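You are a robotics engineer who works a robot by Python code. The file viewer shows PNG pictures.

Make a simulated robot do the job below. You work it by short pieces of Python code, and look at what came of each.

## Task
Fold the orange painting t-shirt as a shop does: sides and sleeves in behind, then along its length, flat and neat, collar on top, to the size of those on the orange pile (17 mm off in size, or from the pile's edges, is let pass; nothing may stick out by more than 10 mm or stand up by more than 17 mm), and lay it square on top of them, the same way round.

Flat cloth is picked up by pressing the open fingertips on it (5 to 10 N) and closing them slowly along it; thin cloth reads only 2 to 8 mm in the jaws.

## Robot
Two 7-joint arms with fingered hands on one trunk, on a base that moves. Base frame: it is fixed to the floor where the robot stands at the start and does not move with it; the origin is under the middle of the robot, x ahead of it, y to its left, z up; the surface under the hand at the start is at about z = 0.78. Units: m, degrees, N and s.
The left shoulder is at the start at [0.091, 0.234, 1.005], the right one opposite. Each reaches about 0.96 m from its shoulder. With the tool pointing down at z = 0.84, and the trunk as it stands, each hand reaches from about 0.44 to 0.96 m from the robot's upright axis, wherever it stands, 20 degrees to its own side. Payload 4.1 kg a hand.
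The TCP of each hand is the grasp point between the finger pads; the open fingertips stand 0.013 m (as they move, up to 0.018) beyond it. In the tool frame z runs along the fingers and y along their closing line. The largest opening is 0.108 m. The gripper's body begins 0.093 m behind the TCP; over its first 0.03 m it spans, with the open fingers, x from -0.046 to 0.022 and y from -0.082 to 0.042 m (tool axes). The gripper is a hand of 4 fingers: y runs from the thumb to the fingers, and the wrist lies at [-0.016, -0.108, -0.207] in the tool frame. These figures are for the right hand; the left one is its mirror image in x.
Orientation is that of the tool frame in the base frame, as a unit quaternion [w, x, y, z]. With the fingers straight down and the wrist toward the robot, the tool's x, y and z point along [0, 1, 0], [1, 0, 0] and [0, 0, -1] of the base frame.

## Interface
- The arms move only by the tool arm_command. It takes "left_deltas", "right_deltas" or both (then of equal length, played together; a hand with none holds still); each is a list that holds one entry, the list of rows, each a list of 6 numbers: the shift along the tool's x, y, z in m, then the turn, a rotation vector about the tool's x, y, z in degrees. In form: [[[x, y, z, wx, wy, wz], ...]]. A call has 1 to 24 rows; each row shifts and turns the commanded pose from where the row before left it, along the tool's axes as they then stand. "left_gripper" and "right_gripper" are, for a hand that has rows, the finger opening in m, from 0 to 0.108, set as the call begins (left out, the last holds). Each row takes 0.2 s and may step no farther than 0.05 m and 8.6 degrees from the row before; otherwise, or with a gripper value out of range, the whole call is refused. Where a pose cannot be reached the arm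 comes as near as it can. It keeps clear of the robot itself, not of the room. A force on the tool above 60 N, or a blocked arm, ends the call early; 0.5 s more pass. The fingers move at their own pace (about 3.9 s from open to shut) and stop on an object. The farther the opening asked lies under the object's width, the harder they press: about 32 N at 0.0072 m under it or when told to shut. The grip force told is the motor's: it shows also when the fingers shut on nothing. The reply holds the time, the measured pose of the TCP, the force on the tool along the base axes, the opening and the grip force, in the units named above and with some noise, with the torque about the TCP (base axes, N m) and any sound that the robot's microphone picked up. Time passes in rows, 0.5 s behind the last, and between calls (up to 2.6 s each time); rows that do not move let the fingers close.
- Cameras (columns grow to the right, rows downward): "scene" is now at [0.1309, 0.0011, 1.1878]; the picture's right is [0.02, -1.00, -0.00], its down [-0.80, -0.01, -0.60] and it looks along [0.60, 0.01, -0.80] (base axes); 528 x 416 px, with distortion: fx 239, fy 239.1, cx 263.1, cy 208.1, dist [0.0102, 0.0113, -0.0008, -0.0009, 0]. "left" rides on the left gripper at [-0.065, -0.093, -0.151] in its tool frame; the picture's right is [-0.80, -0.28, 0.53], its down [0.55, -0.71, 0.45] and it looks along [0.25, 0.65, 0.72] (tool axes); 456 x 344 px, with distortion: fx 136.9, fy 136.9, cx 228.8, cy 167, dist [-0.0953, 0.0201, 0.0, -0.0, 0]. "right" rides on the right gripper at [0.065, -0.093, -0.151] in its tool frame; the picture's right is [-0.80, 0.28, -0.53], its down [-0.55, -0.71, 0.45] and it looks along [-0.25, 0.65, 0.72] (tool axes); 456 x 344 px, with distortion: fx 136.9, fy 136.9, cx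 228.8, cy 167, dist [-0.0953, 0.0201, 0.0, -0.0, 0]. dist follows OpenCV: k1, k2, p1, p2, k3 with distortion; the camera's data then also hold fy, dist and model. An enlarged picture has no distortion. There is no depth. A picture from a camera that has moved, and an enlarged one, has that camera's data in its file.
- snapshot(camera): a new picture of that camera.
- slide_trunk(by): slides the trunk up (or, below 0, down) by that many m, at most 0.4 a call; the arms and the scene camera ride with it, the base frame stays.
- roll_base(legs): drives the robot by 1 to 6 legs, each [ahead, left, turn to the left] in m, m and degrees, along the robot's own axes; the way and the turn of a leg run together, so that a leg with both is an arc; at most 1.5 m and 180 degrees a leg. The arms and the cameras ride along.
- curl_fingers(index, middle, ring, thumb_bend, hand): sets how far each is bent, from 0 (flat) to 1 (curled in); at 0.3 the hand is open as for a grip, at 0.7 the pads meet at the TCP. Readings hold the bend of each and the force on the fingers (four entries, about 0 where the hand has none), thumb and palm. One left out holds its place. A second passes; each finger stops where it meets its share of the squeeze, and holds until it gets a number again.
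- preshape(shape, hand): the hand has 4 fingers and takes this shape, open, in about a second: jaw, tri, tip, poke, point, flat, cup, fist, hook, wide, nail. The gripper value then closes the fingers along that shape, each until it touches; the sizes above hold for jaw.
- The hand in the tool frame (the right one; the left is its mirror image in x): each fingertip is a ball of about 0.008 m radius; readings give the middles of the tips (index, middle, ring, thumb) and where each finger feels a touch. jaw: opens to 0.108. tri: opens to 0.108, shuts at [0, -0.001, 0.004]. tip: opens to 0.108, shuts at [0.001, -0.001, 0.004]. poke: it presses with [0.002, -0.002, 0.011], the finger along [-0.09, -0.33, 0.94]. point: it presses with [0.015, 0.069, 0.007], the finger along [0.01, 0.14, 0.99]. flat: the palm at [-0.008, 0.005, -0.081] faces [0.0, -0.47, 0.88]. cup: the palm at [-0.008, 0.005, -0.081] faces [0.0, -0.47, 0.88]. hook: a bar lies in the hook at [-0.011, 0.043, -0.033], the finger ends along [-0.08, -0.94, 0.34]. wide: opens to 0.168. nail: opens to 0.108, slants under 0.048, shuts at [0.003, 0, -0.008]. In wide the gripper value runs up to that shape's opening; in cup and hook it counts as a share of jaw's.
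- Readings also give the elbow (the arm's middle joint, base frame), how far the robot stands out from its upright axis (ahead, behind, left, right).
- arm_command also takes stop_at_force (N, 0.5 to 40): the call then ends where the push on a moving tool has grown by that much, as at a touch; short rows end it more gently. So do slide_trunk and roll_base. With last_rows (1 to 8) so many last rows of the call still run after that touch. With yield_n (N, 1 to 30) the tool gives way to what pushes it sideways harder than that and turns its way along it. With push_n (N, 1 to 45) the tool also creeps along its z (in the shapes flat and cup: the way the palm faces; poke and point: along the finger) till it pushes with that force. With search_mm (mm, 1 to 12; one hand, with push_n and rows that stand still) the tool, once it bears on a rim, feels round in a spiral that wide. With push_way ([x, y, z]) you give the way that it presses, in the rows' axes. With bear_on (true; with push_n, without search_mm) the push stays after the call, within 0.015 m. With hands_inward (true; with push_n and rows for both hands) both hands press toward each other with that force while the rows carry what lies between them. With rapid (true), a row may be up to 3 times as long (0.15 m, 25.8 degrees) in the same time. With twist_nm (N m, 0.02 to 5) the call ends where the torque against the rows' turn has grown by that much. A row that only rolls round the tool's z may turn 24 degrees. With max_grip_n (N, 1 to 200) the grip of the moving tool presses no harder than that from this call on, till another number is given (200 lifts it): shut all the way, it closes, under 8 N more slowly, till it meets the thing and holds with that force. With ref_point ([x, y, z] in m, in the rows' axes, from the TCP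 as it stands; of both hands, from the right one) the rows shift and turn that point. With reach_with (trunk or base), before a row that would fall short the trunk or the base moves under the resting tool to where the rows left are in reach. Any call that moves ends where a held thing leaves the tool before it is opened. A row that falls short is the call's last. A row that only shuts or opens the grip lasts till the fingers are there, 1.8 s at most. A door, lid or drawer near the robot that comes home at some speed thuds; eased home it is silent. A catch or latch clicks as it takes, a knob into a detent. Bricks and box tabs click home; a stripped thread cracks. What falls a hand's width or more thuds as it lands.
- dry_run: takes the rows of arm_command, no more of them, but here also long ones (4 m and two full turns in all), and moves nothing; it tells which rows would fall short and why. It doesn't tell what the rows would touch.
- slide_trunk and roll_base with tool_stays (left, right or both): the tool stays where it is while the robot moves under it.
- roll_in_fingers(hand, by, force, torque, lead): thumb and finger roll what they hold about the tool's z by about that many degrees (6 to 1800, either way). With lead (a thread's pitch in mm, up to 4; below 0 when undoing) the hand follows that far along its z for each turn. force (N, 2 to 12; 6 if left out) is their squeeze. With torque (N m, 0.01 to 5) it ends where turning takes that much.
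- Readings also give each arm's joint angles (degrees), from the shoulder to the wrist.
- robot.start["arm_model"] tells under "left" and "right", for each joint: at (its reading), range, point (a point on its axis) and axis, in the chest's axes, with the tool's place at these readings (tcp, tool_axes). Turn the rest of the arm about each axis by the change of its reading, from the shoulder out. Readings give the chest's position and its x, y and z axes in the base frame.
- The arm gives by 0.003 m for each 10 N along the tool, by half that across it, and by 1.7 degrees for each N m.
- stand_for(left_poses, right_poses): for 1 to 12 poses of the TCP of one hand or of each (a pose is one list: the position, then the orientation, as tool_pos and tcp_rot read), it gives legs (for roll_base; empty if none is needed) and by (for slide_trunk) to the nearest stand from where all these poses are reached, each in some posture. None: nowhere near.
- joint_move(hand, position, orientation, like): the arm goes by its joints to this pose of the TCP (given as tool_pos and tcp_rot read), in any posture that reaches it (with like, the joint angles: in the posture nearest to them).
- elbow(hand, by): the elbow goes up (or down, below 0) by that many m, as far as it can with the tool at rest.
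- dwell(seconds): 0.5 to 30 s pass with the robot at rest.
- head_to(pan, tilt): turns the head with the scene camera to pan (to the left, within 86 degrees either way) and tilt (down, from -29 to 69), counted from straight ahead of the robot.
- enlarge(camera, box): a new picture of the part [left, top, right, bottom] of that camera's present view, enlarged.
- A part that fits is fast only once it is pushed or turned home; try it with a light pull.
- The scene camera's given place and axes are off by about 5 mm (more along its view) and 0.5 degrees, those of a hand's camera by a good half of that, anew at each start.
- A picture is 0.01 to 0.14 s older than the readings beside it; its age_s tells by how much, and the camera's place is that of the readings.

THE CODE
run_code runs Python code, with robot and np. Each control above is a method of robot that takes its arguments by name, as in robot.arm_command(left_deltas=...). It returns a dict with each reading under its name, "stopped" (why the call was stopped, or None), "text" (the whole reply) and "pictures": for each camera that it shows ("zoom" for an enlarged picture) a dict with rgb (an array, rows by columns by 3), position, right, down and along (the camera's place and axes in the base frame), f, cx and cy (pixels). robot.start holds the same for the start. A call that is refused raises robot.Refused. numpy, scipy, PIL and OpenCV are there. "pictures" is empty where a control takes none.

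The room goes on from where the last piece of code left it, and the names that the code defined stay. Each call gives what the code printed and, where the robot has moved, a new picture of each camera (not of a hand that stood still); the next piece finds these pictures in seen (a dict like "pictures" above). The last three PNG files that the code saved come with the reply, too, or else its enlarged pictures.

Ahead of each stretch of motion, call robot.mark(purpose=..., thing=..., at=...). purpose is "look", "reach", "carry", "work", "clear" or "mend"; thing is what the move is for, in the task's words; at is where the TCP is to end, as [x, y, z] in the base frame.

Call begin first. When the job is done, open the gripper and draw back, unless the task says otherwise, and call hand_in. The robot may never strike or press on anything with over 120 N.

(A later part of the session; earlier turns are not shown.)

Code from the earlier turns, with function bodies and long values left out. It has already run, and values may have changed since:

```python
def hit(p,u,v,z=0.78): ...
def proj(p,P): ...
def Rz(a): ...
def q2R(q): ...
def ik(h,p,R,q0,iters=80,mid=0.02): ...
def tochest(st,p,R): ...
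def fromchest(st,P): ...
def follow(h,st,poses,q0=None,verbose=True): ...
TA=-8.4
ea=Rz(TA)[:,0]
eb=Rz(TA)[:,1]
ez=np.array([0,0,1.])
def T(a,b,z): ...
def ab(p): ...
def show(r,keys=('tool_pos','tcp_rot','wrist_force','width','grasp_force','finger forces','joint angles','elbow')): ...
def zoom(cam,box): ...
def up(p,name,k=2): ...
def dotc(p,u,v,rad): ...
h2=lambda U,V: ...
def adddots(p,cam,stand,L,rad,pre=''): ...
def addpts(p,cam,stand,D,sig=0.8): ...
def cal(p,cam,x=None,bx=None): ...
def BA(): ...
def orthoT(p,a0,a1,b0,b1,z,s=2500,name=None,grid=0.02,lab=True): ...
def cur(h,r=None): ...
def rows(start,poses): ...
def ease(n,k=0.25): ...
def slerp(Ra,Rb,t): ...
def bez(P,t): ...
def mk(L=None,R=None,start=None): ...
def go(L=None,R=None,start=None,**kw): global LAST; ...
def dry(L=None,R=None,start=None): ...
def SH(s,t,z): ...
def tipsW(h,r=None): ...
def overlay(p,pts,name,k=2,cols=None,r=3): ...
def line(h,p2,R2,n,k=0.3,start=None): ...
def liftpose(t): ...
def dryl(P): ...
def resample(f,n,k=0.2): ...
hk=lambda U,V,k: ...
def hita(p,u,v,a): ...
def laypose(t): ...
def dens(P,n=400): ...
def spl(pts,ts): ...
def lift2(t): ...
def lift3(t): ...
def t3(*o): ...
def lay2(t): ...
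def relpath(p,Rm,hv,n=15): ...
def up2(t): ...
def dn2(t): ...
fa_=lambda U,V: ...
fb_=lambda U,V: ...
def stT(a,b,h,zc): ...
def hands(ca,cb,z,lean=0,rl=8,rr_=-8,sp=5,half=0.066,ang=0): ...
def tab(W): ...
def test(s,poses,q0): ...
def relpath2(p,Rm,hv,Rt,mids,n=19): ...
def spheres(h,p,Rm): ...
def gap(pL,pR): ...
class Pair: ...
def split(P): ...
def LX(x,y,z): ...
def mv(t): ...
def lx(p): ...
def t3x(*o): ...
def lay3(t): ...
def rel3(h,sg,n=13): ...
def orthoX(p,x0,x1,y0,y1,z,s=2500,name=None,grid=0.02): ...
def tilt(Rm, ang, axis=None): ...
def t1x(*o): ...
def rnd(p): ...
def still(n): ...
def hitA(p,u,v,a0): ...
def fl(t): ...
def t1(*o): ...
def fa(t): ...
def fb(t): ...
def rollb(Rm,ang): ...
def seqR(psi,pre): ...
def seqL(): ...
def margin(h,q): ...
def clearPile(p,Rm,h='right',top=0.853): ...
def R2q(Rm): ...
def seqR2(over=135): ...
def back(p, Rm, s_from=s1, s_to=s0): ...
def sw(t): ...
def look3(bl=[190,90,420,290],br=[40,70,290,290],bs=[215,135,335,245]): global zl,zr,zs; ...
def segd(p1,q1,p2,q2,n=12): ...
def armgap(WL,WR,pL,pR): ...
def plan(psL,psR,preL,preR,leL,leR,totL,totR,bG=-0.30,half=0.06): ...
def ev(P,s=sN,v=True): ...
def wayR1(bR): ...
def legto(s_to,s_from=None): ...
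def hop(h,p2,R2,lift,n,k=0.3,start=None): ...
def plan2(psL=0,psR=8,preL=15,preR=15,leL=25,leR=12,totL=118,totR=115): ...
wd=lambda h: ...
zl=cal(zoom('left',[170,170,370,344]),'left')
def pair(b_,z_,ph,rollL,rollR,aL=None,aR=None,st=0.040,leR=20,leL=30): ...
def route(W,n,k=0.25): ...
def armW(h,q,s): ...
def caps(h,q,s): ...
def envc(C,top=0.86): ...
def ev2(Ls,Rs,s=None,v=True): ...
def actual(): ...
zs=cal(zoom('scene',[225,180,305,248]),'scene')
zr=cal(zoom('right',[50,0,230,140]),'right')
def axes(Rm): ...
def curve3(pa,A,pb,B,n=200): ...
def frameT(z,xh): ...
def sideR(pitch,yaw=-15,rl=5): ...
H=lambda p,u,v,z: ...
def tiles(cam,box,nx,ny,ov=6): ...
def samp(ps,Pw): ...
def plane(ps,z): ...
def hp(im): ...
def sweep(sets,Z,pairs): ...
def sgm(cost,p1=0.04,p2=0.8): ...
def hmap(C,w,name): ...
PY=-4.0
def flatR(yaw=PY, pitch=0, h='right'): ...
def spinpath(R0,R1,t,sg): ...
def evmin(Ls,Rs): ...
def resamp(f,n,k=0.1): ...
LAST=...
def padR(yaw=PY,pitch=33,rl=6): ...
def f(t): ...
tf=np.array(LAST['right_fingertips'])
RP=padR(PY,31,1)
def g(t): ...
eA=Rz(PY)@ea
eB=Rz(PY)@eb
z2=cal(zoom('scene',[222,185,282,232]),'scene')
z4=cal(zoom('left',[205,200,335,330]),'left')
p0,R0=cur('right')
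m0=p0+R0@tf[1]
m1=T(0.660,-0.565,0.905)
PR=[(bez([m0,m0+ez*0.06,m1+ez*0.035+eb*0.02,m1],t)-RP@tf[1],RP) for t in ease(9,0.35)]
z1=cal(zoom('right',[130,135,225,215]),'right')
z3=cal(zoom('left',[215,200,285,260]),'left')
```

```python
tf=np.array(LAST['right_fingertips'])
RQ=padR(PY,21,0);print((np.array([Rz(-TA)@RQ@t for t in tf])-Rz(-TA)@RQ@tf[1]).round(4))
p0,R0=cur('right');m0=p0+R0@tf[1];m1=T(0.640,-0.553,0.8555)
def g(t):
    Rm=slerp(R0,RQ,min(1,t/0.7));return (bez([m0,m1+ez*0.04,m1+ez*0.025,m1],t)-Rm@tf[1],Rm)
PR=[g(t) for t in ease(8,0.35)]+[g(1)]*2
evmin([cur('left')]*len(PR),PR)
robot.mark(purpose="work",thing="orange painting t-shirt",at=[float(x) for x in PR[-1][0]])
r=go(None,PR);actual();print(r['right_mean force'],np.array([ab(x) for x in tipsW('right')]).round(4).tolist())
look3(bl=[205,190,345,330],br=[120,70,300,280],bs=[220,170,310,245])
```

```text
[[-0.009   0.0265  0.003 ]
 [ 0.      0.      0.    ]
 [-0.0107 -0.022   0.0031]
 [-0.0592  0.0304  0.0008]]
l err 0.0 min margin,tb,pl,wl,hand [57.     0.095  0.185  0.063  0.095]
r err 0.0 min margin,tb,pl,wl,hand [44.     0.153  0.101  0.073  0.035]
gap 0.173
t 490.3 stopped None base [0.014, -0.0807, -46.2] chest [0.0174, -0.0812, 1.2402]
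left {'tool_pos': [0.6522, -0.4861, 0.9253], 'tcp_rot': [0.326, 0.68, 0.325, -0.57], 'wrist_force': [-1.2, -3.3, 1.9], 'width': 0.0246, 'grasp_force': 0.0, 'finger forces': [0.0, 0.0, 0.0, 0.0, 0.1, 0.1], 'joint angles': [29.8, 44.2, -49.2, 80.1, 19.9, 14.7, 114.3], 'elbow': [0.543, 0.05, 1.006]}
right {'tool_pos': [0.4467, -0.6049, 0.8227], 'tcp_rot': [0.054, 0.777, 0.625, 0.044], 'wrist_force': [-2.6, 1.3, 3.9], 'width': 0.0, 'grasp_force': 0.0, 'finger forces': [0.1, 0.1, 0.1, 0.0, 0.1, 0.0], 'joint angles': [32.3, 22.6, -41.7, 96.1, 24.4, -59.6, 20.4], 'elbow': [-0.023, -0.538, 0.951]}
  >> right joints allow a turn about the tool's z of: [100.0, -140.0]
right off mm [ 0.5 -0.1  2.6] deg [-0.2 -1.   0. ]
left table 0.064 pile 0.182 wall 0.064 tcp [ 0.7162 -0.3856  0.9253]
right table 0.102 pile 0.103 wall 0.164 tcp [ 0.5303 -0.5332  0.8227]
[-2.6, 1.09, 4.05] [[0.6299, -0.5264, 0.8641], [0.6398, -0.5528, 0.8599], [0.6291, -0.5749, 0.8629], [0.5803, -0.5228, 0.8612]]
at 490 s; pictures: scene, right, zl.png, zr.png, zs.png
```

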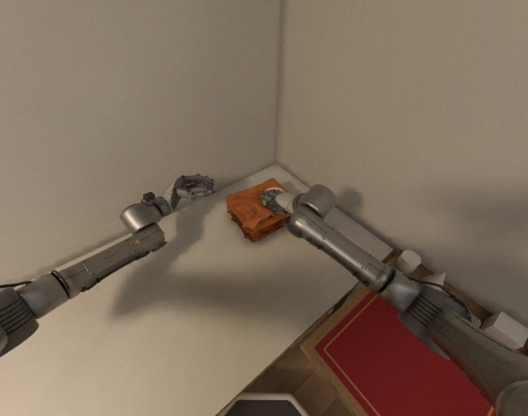

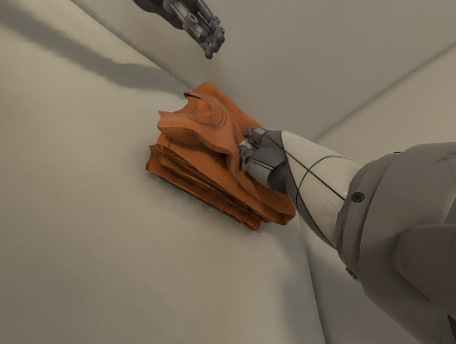

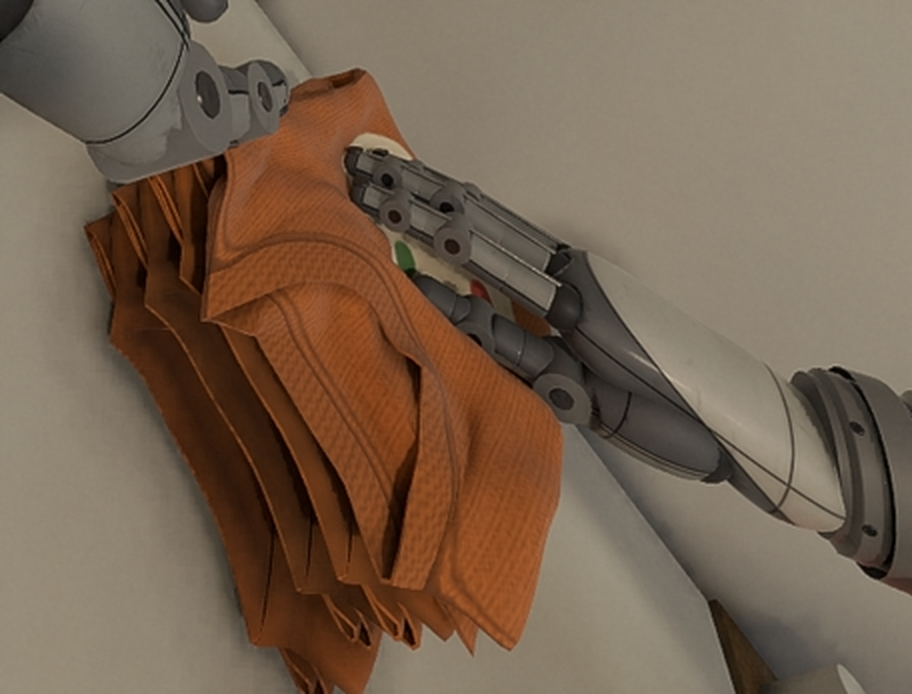

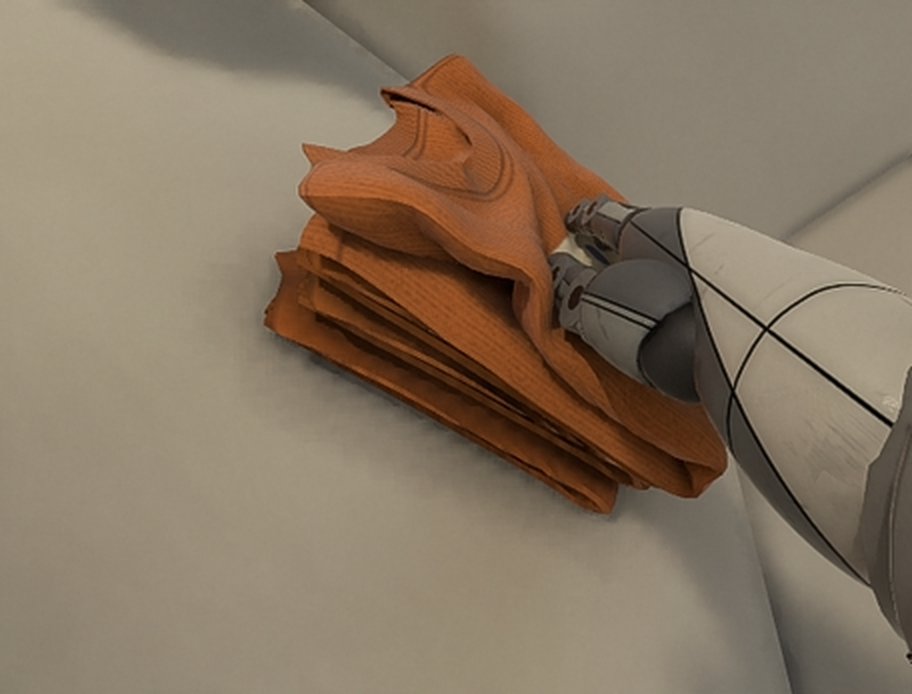

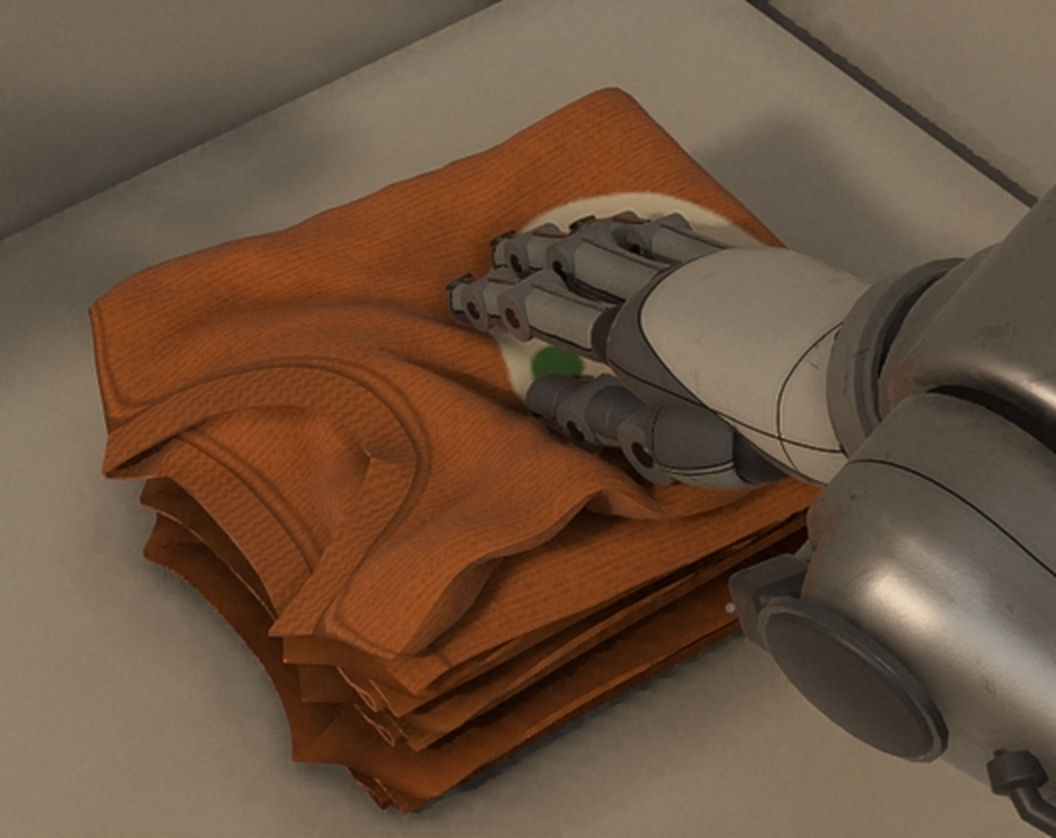

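```python
p0,R0=cur('right')
d=-eB*0.014+eA*0.001
PR=[(p0+d*t,R0) for t in ease(6,0.3)]+[(p0+d,R0)]*2
robot.mark(purpose="work",thing="orange painting t-shirt",at=[float(x) for x in PR[-1][0]])
r=go(None,PR);actual();print(r.get('right_mean force'),np.array([ab(x) for x in tipsW('right')]).round(4).tolist())
look3(bl=[205,190,345,330],br=[120,70,300,280],bs=[220,170,310,245])
```

```text
t 492.2 stopped None base [0.014, -0.0807, -46.2] chest [0.0175, -0.0805, 1.2402]
left {'tool_pos': [0.6524, -0.4857, 0.9254], 'tcp_rot': [0.326, 0.68, 0.325, -0.57], 'wrist_force': [-1.0, -4.0, 1.5], 'width': 0.0246, 'grasp_force': 0.0, 'finger forces': [0.0, 0.0, 0.0, 0.0, 0.0, 0.0], 'joint angles': [29.8, 44.2, -49.2, 80.0, 20.0, 14.7, 114.3], 'elbow': [0.543, 0.05, 1.006]}
right {'tool_pos': [0.4454, -0.6177, 0.8233], 'tcp_rot': [0.054, 0.775, 0.628, 0.043], 'wrist_force': [-2.0, 4.1, 4.5], 'width': 0.0, 'grasp_force': 0.0, 'finger forces': [0.0, 0.0, 0.1, 0.0, 0.1, 0.0], 'joint angles': [33.0, 23.5, -41.2, 95.0, 26.5, -58.7, 18.9], 'elbow': [-0.024, -0.545, 0.956]}
  >> right joints allow a turn about the tool's z of: [120.0, -120.0]
right off mm [0.7 1.1 0.6] deg [-0.1  0.1  0.4]
left table 0.064 pile 0.183 wall 0.064 tcp [ 0.7164 -0.3852  0.9254]
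right table 0.107 pile 0.103 wall 0.158 tcp [ 0.5309 -0.546   0.8233]
[-1.73, 4.09, 4.88] [[0.6305, -0.5384, 0.8645], [0.6403, -0.5649, 0.86], [0.63, -0.587, 0.8634], [0.5812, -0.5349, 0.8604]]
at 493 s; pictures: scene, right, zl.png, zr.png, zs.png
```

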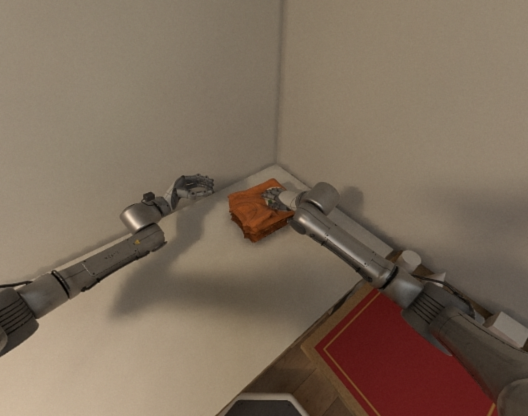

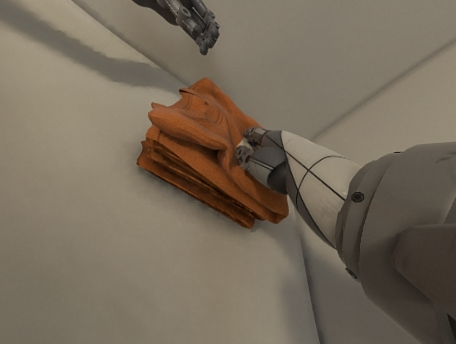

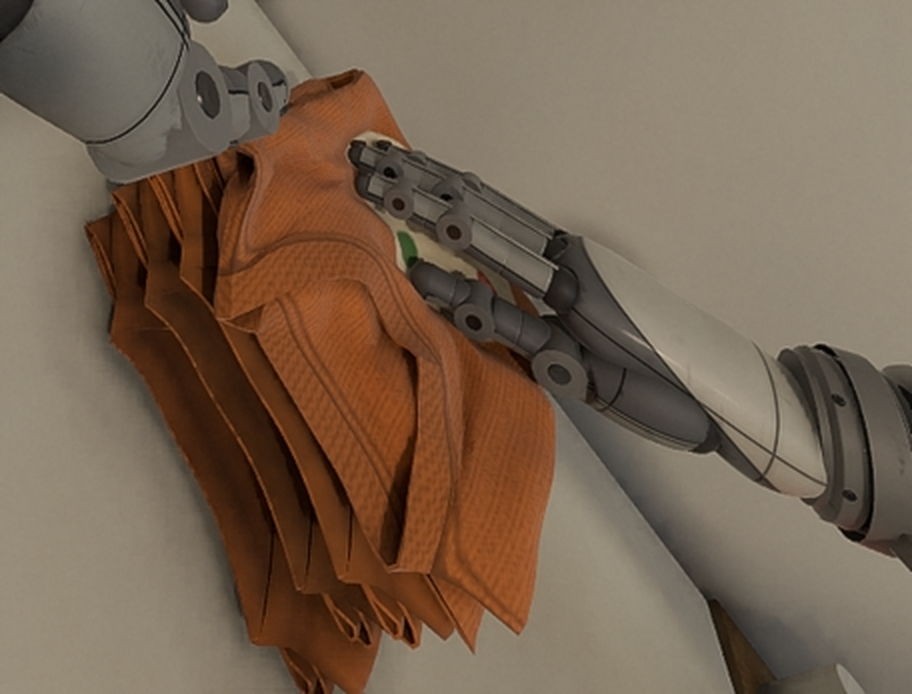

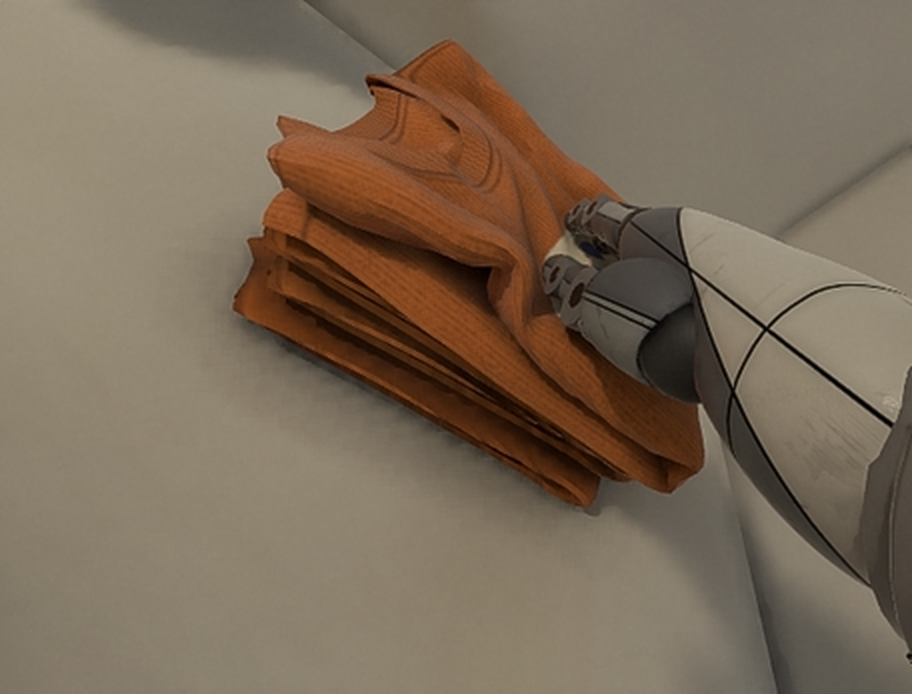

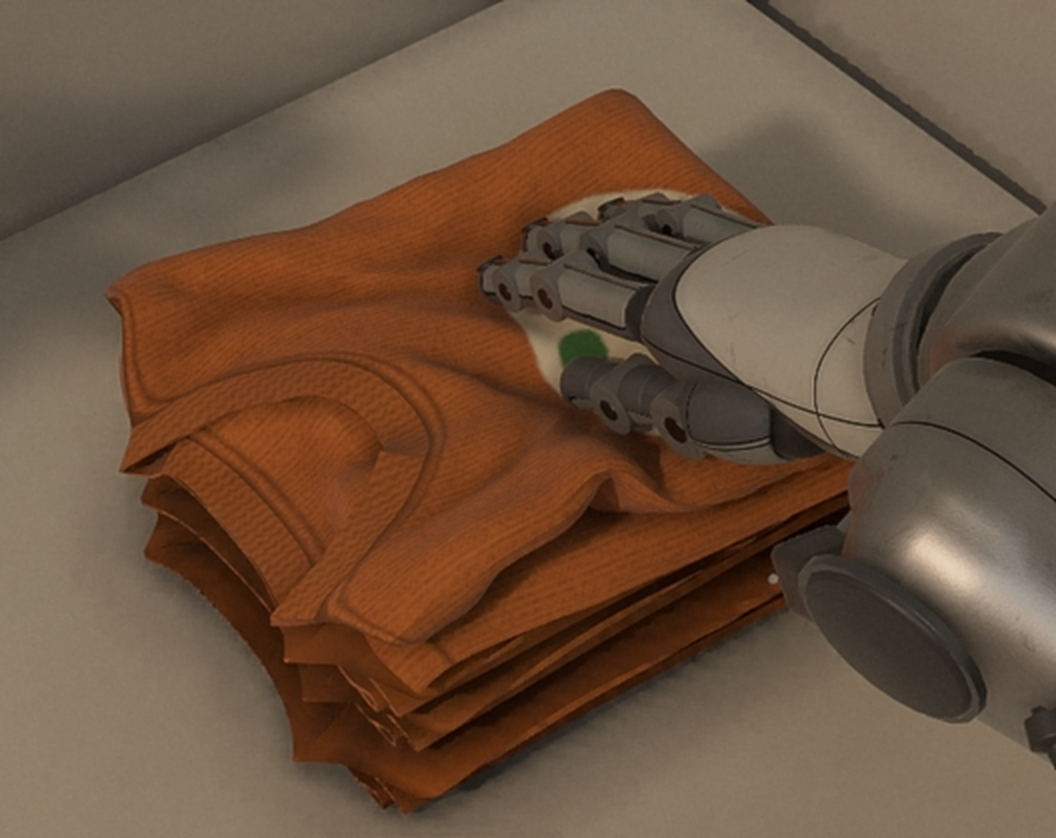

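```python
print('far tip',t3((zs,120,470),(zl,217,320)),'near tip',t3((zs,272,622),(zl,395,567)))
p0,R0=cur('right');m0=p0+R0@tf[1];m1=T(0.60,-0.575,0.925)
RP=padR(PY,28,0)
def g(t):
    Rm=slerp(R0,RP,t);return (bez([m0,m0+ez*0.04,m1+ea*0.02,m1],t)-Rm@tf[1],Rm)
PR=[g(t) for t in ease(8,0.35)]
evmin([cur('left')]*len(PR),PR)
robot.mark(purpose="clear",thing="orange painting t-shirt",at=[float(x) for x in PR[-1][0]])
r=go(None,PR);actual()
look3(bl=[205,190,345,330],br=[120,70,300,280],bs=[220,170,310,245])
```

```text
far tip (array([ 0.6477, -0.402 ,  0.8469]), array([0.7, 0.7])) near tip (array([ 0.5652, -0.4039,  0.8533]), array([0.5, 0.5]))
l err 0.0 min margin,tb,pl,wl,hand [56.     0.095  0.185  0.063  0.095]
r err 0.0 min margin,tb,pl,wl,hand [35.     0.141  0.107  0.043  0.042]
gap 0.192
t 494.7 stopped None base [0.014, -0.0807, -46.2] chest [0.0179, -0.0818, 1.2398]
left {'tool_pos': [0.6524, -0.4863, 0.9252], 'tcp_rot': [0.326, 0.681, 0.325, -0.57], 'wrist_force': [-2.2, -4.4, 1.4], 'width': 0.0246, 'grasp_force': 0.3, 'finger forces': [0.0, 0.0, 0.0, 0.0, 0.1, 0.0], 'joint angles': [29.7, 44.3, -49.1, 80.2, 19.9, 14.6, 114.3], 'elbow': [0.543, 0.051, 1.006]}
right {'tool_pos': [0.3992, -0.6216, 0.9011], 'tcp_rot': [-0.005, 0.783, 0.622, -0.004], 'wrist_force': [-2.4, 0.6, -0.3], 'width': 0.1038, 'grasp_force': 0.1, 'finger forces': [0.0, 0.0, 0.0, 0.0, 0.0, 0.0], 'joint angles': [38.2, 30.1, -38.5, 106.8, 36.3, -77.9, 23.3], 'elbow': [-0.031, -0.587, 0.9949]}
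  >> right joints allow a turn about the tool's z of: [100.0, -200.0]
right off mm [-0.9 -1.6 -2.3] deg [ 0.2  0.7 -0.7]
left table 0.064 pile 0.183 wall 0.064 tcp [ 0.7164 -0.3858  0.9252]
right table 0.147 pile 0.194 wall 0.115 tcp [ 0.4857 -0.5566  0.9011]
at 495 s; pictures: scene, right, zl.png, zr.png, zs.png
```

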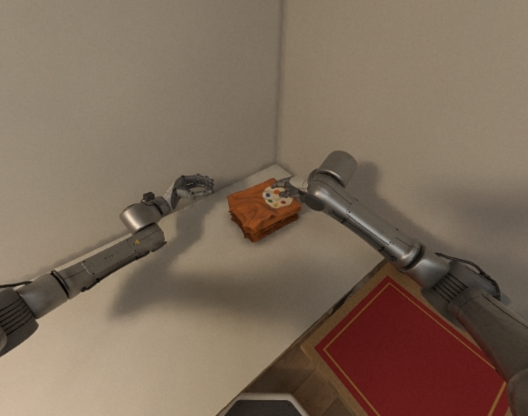

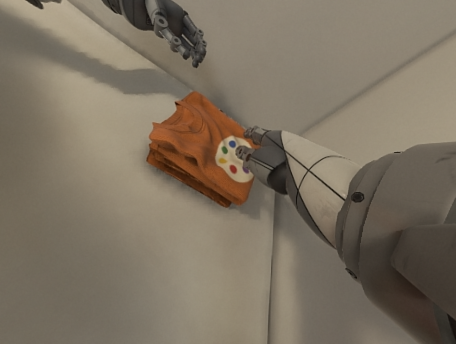

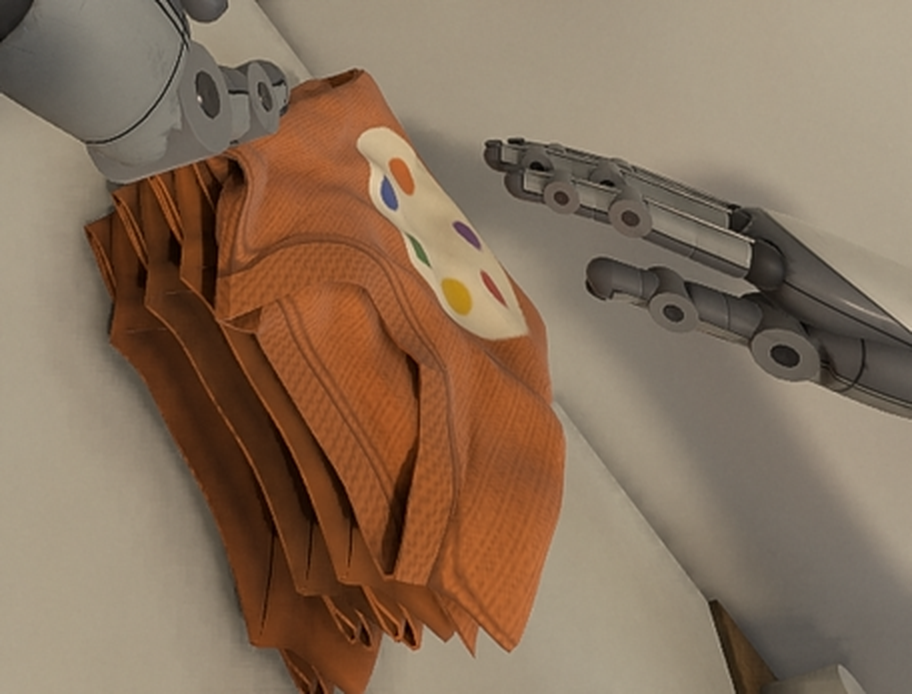

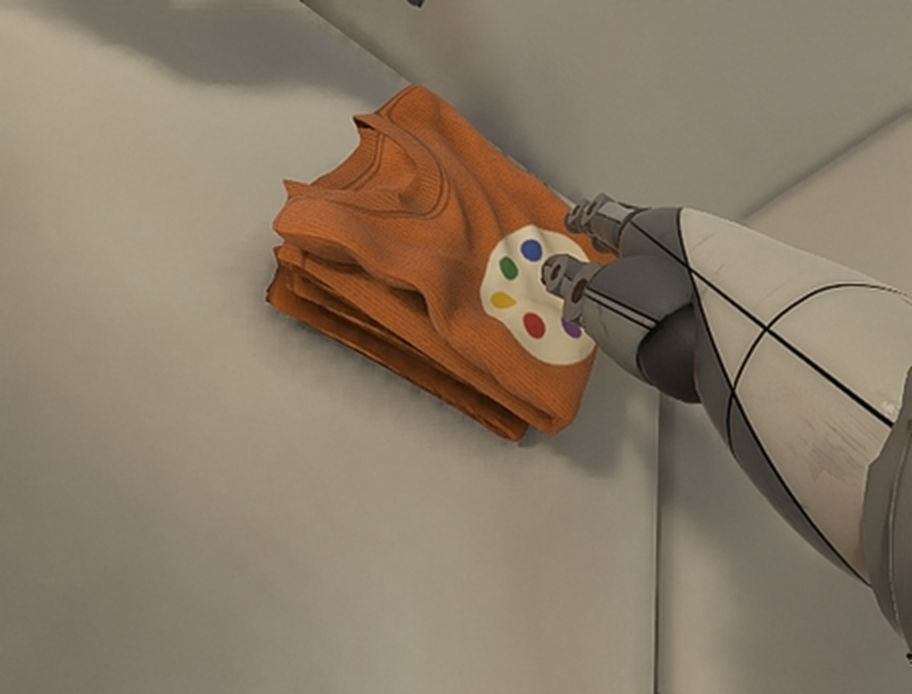

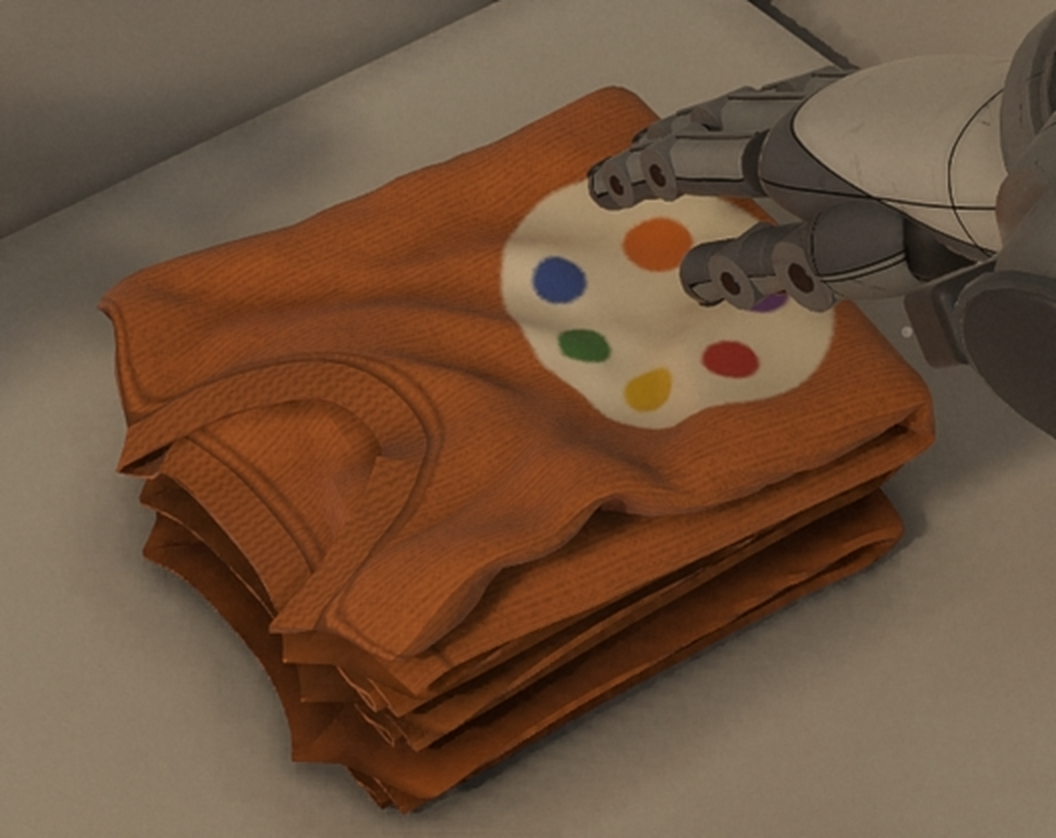

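```python
z1=cal(zoom('right',[140,88,235,180]),'right');up(z1,'a.png',2)
z2=cal(zoom('scene',[226,186,286,238]),'scene');up(z2,'b.png',2)
z3=cal(zoom('left',[222,215,317,325]),'left');up(z3,'c.png',2)
for p in (z1,z3,z2): print(ab(p['position']).round(4))
print('far tip',t3((zs,117,470),(zl,217,320)),'near tip',t3((zs,271,629),(zl,390,575)))
print('near shoulder',t3((zs,402,657),(zl,511,652)),'far shoulder',t3((zs,99,304),(zl,222,153)))
print('near fold',t3((zs,934,437),(zr,556,434)),'pile top fold',t3((zs,905,462),(zr,533,426)),'pile bottom fold',t3((zs,903,540),(zr,517,440)))
for nm,a_,b_,c_ in (('orange',(658,244),None,(402,176)),('red',(731,358),(534,325),(493,289)),('blue',(559,279),(531,250),(389,193)),('green',(584,345),(508,268),None),('yellow',(649,389),(503,300),(457,297))):
    print(nm,t3(*[(p,*x) for p,x in ((zs,a_),(zr,b_),(zl,c_)) if x]))
```

```text
[ 0.3979 -0.4831  1.0531]
[ 0.6928 -0.2154  1.003 ]
[ 0.1317 -0.1632  1.4516]
far tip (array([ 0.648 , -0.4018,  0.8471]), array([0.5, 0.5])) near tip (array([ 0.5648, -0.4036,  0.8508]), array([0.4, 0.4]))
near shoulder (array([ 0.5255, -0.4219,  0.8607]), array([1., 1.])) far shoulder (array([ 0.6899, -0.4243,  0.8714]), array([1.4, 1.4]))
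near fold (array([ 0.5148, -0.6229,  0.831 ]), array([0.3, 0.3])) pile top fold (array([ 0.5027, -0.5953,  0.8483]), array([0.6, 0.6])) pile bottom fold (array([ 0.5276, -0.6291,  0.7654]), array([0.7, 0.7]))
orange (array([ 0.6135, -0.5886,  0.8612]), array([0.6, 0.6]))
red (array([ 0.5505, -0.5653,  0.8733]), array([0.5, 1.1, 1.3]))
blue (array([ 0.6184, -0.552 ,  0.8636]), array([0.5, 1.1, 1.2]))
green (array([ 0.5934, -0.5418,  0.8605]), array([0.6, 0.6]))
yellow (array([ 0.5637, -0.5443,  0.8628]), array([0.5, 1.4, 1.2]))
at 495 s; pictures: a.png, b.png, c.png
```

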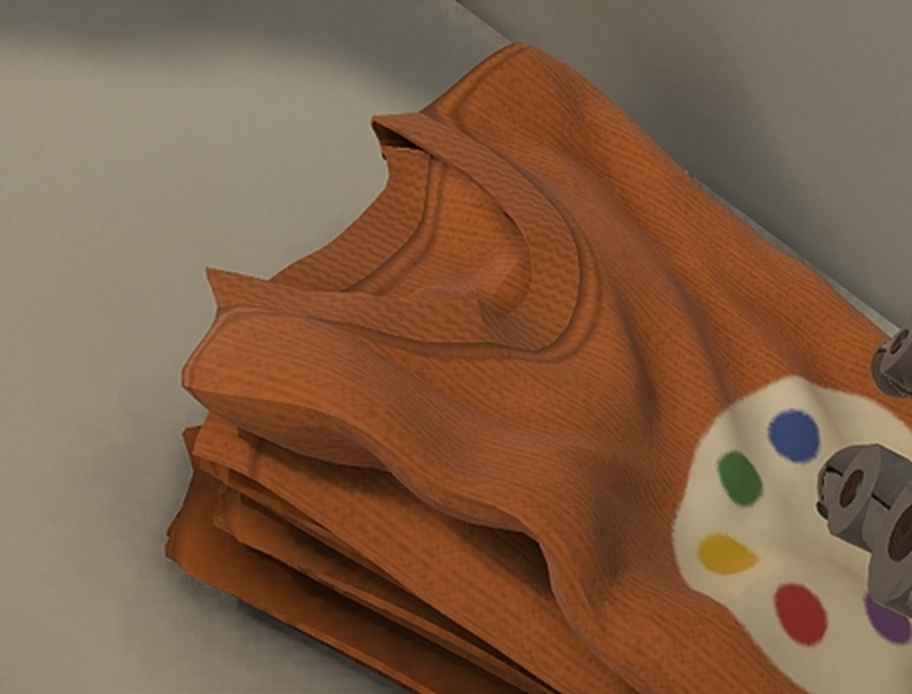

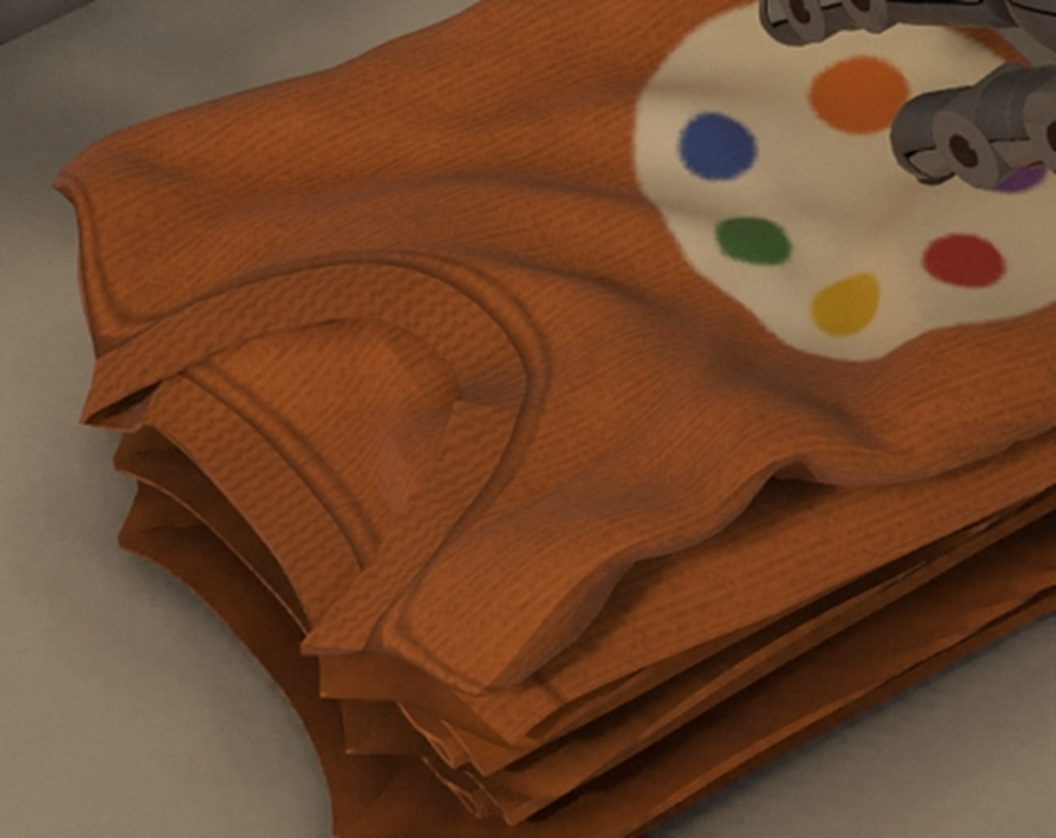

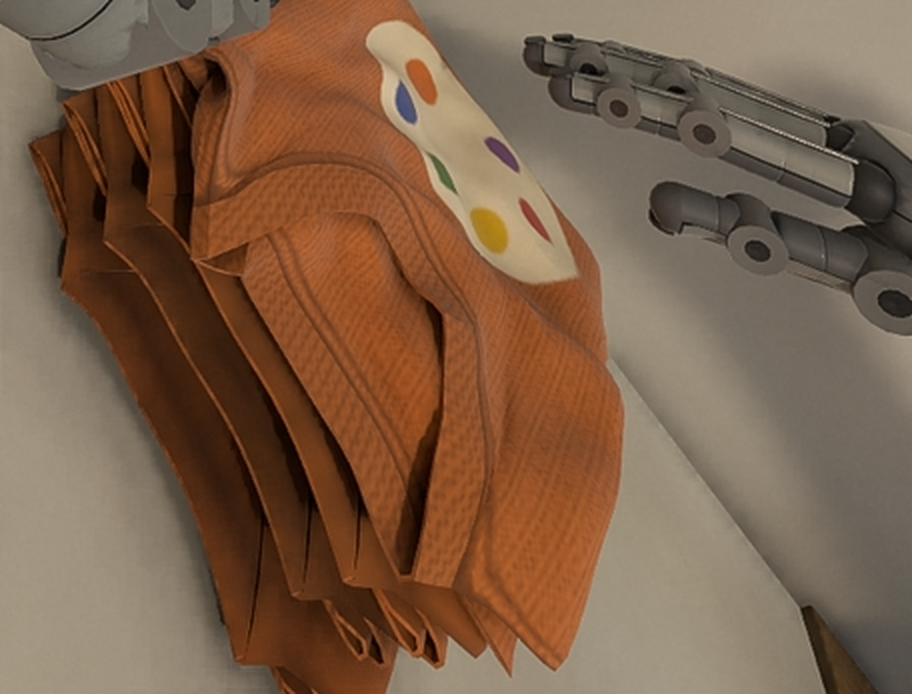

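```python
print('edge peak',t3((z2,795,460),(z1,545,540)),t3((z2,795,460),(z3,622,402)),t3((z2,775,477),(z1,522,530)))
print('edge 2',t3((z2,630,563),(z1,385,470)))
print('kink',t3((z2,455,402),(z1,478,300)),t3((z2,455,402),(z3,441,312)))
cS=[(150,323),(210,295),(280,272),(340,263),(400,265),(450,285),(500,325)]
cL=[(195,205),(230,196),(265,175),(300,165),(345,165),(385,185),(410,220),(430,260),(460,300)]
cR=[(420,112),(460,135),(500,165),(540,198),(570,232),(580,275),(573,320),(550,345)]
import itertools
def dense(B,n=120):
    B=np.array(B,float);s=np.r_[0,np.cumsum(np.linalg.norm(np.diff(B,axis=0),axis=1))];t=np.linspace(0,s[-1],n)
    return np.c_[np.interp(t,s,B[:,0]),np.interp(t,s,B[:,1])]
def curveN(pa,A,others,zr_=(0.84,0.9)):
    for a_ in A:
        best=None
        for z in np.arange(*zr_,0.0005):
            X=hit(pa,*h2(*a_),z);e=[]
            for p,Bc in others:
                uv=(proj(p,X)[0]+.5)*2-.5;e.append(np.linalg.norm(dense(Bc,300)-uv,axis=1).min())
            if best is None or sum(np.square(e))<best[0]: best=(sum(np.square(e)),ab(X).round(4),np.round(e,1))
        print(a_,best[1],best[2])
curveN(z2,cS,[(z3,cL),(z1,cR)])
zq=cal(zoom('right',[175,165,255,225]),'right');up(zq,'a.png',2)
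zq2=cal(zoom('scene',[268,190,308,225]),'scene');up(zq2,'b.png',2)
```

```text
edge peak (array([ 0.5287, -0.5002,  0.8745]), array([1., 1.])) (array([ 0.5219, -0.4953,  0.8839]), array([1., 1.])) (array([ 0.5285, -0.4949,  0.8734]), array([1.2, 1.2]))
edge 2 (array([ 0.5344, -0.4633,  0.8619]), array([0.3, 0.3]))
kink (array([ 0.5887, -0.4586,  0.868 ]), array([1., 1.])) (array([ 0.5853, -0.4566,  0.8705]), array([0.2, 0.2]))
(150, 323) [ 0.6511 -0.423   0.8615] [0.7 3.6]
(210, 295) [ 0.6468 -0.4359  0.8655] [1.8 5.1]
(280, 272) [ 0.6386 -0.4489  0.871 ] [2.3 5.8]
(340, 263) [ 0.6326 -0.4602  0.8715] [4.1 0.2]
(400, 265) [ 0.6281 -0.4724  0.867 ] [6.3 0.7]
(450, 285) [ 0.6171 -0.4777  0.8665] [3.7 0.2]
(500, 325) [ 0.6013 -0.4794  0.866 ] [4.6 3.7]
at 495 s; pictures: a.png, b.png
```

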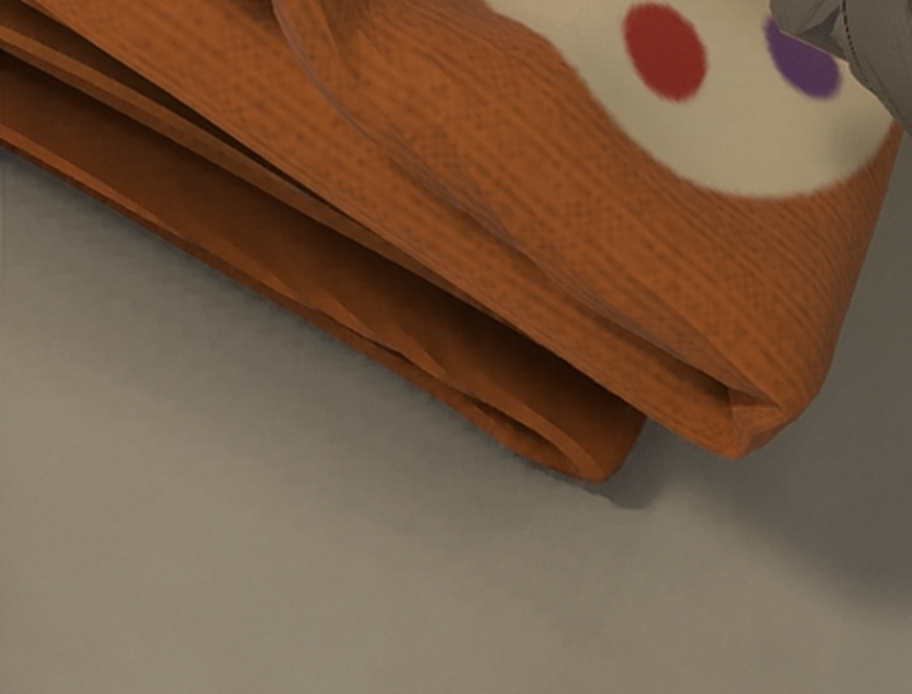

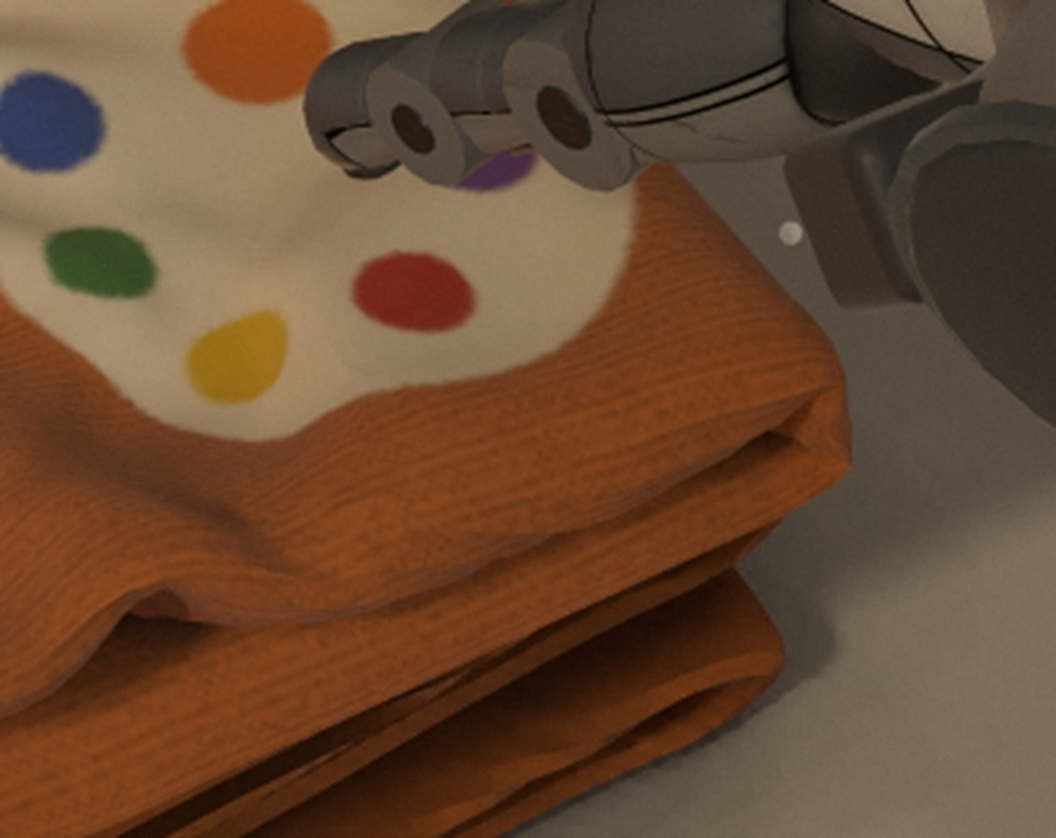

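```python
print('my corner',t3((zq2,850,463),(zq,735,458)),'inner',t3((zq2,773,431),(zq,728,386)),'upper',t3((zq2,828,385),(zq,780,405)))
print('bottom corner',t3((zq2,783,660),(zq,603,478)),t3((zq2,745,678),(zq,580,475)))
print('top shirt corner',[H(zq2,780,523,z) for z in (0.822,0.828,0.834)])
print('top shirt edge',[H(zq2,u,v,0.83) for u,v in ((730,570),(560,650),(400,730),(200,825))])
print('my lower edge',[H(zq2,u,v,0.841) for u,v in ((850,463),(730,545),(560,622),(400,692),(120,830))])
print('bottom upper edge',[H(zq2,u,v,0.796) for u,v in ((760,655),(640,700),(520,775))])
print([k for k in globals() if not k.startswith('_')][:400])
```

```text
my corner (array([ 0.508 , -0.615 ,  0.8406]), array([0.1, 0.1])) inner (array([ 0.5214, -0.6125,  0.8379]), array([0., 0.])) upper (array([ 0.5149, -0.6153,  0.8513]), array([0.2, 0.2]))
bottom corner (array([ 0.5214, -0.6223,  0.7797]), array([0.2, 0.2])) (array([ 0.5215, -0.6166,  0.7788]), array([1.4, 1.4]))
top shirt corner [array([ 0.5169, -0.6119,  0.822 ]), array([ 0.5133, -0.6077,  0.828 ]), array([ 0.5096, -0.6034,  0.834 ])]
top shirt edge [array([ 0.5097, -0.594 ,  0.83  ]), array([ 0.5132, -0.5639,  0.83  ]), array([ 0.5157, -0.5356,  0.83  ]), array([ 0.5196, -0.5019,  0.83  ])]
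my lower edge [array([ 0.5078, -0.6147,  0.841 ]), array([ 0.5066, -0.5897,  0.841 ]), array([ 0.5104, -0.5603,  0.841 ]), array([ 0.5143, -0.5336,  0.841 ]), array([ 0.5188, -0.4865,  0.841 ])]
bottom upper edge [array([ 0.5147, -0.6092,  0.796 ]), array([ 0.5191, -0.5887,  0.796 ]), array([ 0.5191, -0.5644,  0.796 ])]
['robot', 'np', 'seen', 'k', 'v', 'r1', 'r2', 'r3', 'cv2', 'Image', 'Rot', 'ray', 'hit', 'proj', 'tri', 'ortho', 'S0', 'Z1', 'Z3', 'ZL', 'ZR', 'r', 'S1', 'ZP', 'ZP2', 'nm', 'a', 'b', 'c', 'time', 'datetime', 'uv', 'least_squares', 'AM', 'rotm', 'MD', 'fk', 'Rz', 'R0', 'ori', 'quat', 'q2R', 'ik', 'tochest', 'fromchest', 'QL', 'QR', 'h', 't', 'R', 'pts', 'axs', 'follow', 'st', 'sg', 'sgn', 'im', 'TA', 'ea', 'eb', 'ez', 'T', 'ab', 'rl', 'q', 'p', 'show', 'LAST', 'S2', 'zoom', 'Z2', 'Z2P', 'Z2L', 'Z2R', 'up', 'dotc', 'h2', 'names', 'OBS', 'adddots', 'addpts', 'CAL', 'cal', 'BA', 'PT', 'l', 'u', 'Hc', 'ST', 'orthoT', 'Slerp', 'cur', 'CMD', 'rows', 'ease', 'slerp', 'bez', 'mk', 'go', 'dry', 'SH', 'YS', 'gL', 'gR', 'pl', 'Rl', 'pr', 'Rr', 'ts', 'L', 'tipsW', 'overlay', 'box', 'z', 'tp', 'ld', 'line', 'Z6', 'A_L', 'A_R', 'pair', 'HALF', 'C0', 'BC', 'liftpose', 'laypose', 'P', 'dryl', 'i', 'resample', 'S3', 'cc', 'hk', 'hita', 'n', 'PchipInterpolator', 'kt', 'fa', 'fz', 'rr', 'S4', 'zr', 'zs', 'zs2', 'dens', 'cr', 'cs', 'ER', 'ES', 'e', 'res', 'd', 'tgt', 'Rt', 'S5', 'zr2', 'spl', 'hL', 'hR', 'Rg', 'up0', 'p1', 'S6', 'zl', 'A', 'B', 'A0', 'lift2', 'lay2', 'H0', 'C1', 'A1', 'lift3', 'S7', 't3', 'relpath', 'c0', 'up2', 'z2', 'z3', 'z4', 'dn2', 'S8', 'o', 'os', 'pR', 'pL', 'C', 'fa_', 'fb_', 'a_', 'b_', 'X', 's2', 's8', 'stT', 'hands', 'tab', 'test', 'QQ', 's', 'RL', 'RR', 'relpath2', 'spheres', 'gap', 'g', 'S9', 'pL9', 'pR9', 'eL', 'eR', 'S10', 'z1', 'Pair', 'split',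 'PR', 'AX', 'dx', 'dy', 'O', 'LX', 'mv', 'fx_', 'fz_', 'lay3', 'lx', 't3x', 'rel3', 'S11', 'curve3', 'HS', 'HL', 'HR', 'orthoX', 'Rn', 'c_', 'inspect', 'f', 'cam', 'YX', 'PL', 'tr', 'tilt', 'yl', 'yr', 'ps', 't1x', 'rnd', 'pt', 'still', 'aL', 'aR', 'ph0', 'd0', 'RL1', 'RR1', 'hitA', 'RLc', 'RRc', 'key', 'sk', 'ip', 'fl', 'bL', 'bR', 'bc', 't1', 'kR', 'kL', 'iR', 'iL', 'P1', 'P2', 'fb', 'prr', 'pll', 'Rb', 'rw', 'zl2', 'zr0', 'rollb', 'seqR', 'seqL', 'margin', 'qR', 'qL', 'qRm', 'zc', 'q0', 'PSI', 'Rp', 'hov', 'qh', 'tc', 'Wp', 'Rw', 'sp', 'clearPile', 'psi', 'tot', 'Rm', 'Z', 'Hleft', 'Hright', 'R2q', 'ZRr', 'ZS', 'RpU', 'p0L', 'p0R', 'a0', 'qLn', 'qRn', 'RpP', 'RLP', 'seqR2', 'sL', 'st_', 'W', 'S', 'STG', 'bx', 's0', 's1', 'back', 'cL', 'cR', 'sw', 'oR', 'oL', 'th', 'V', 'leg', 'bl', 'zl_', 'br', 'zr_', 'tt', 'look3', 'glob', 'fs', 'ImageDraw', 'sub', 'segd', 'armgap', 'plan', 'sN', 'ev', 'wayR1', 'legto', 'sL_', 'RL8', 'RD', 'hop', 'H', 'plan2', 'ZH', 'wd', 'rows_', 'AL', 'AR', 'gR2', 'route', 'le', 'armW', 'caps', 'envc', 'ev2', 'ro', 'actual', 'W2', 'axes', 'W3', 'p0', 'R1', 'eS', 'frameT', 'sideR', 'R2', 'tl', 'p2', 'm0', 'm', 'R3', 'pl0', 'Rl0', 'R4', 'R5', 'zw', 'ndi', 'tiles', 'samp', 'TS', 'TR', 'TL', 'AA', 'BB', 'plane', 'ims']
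at 495 s; pictures: none, as the robot has not moved
```

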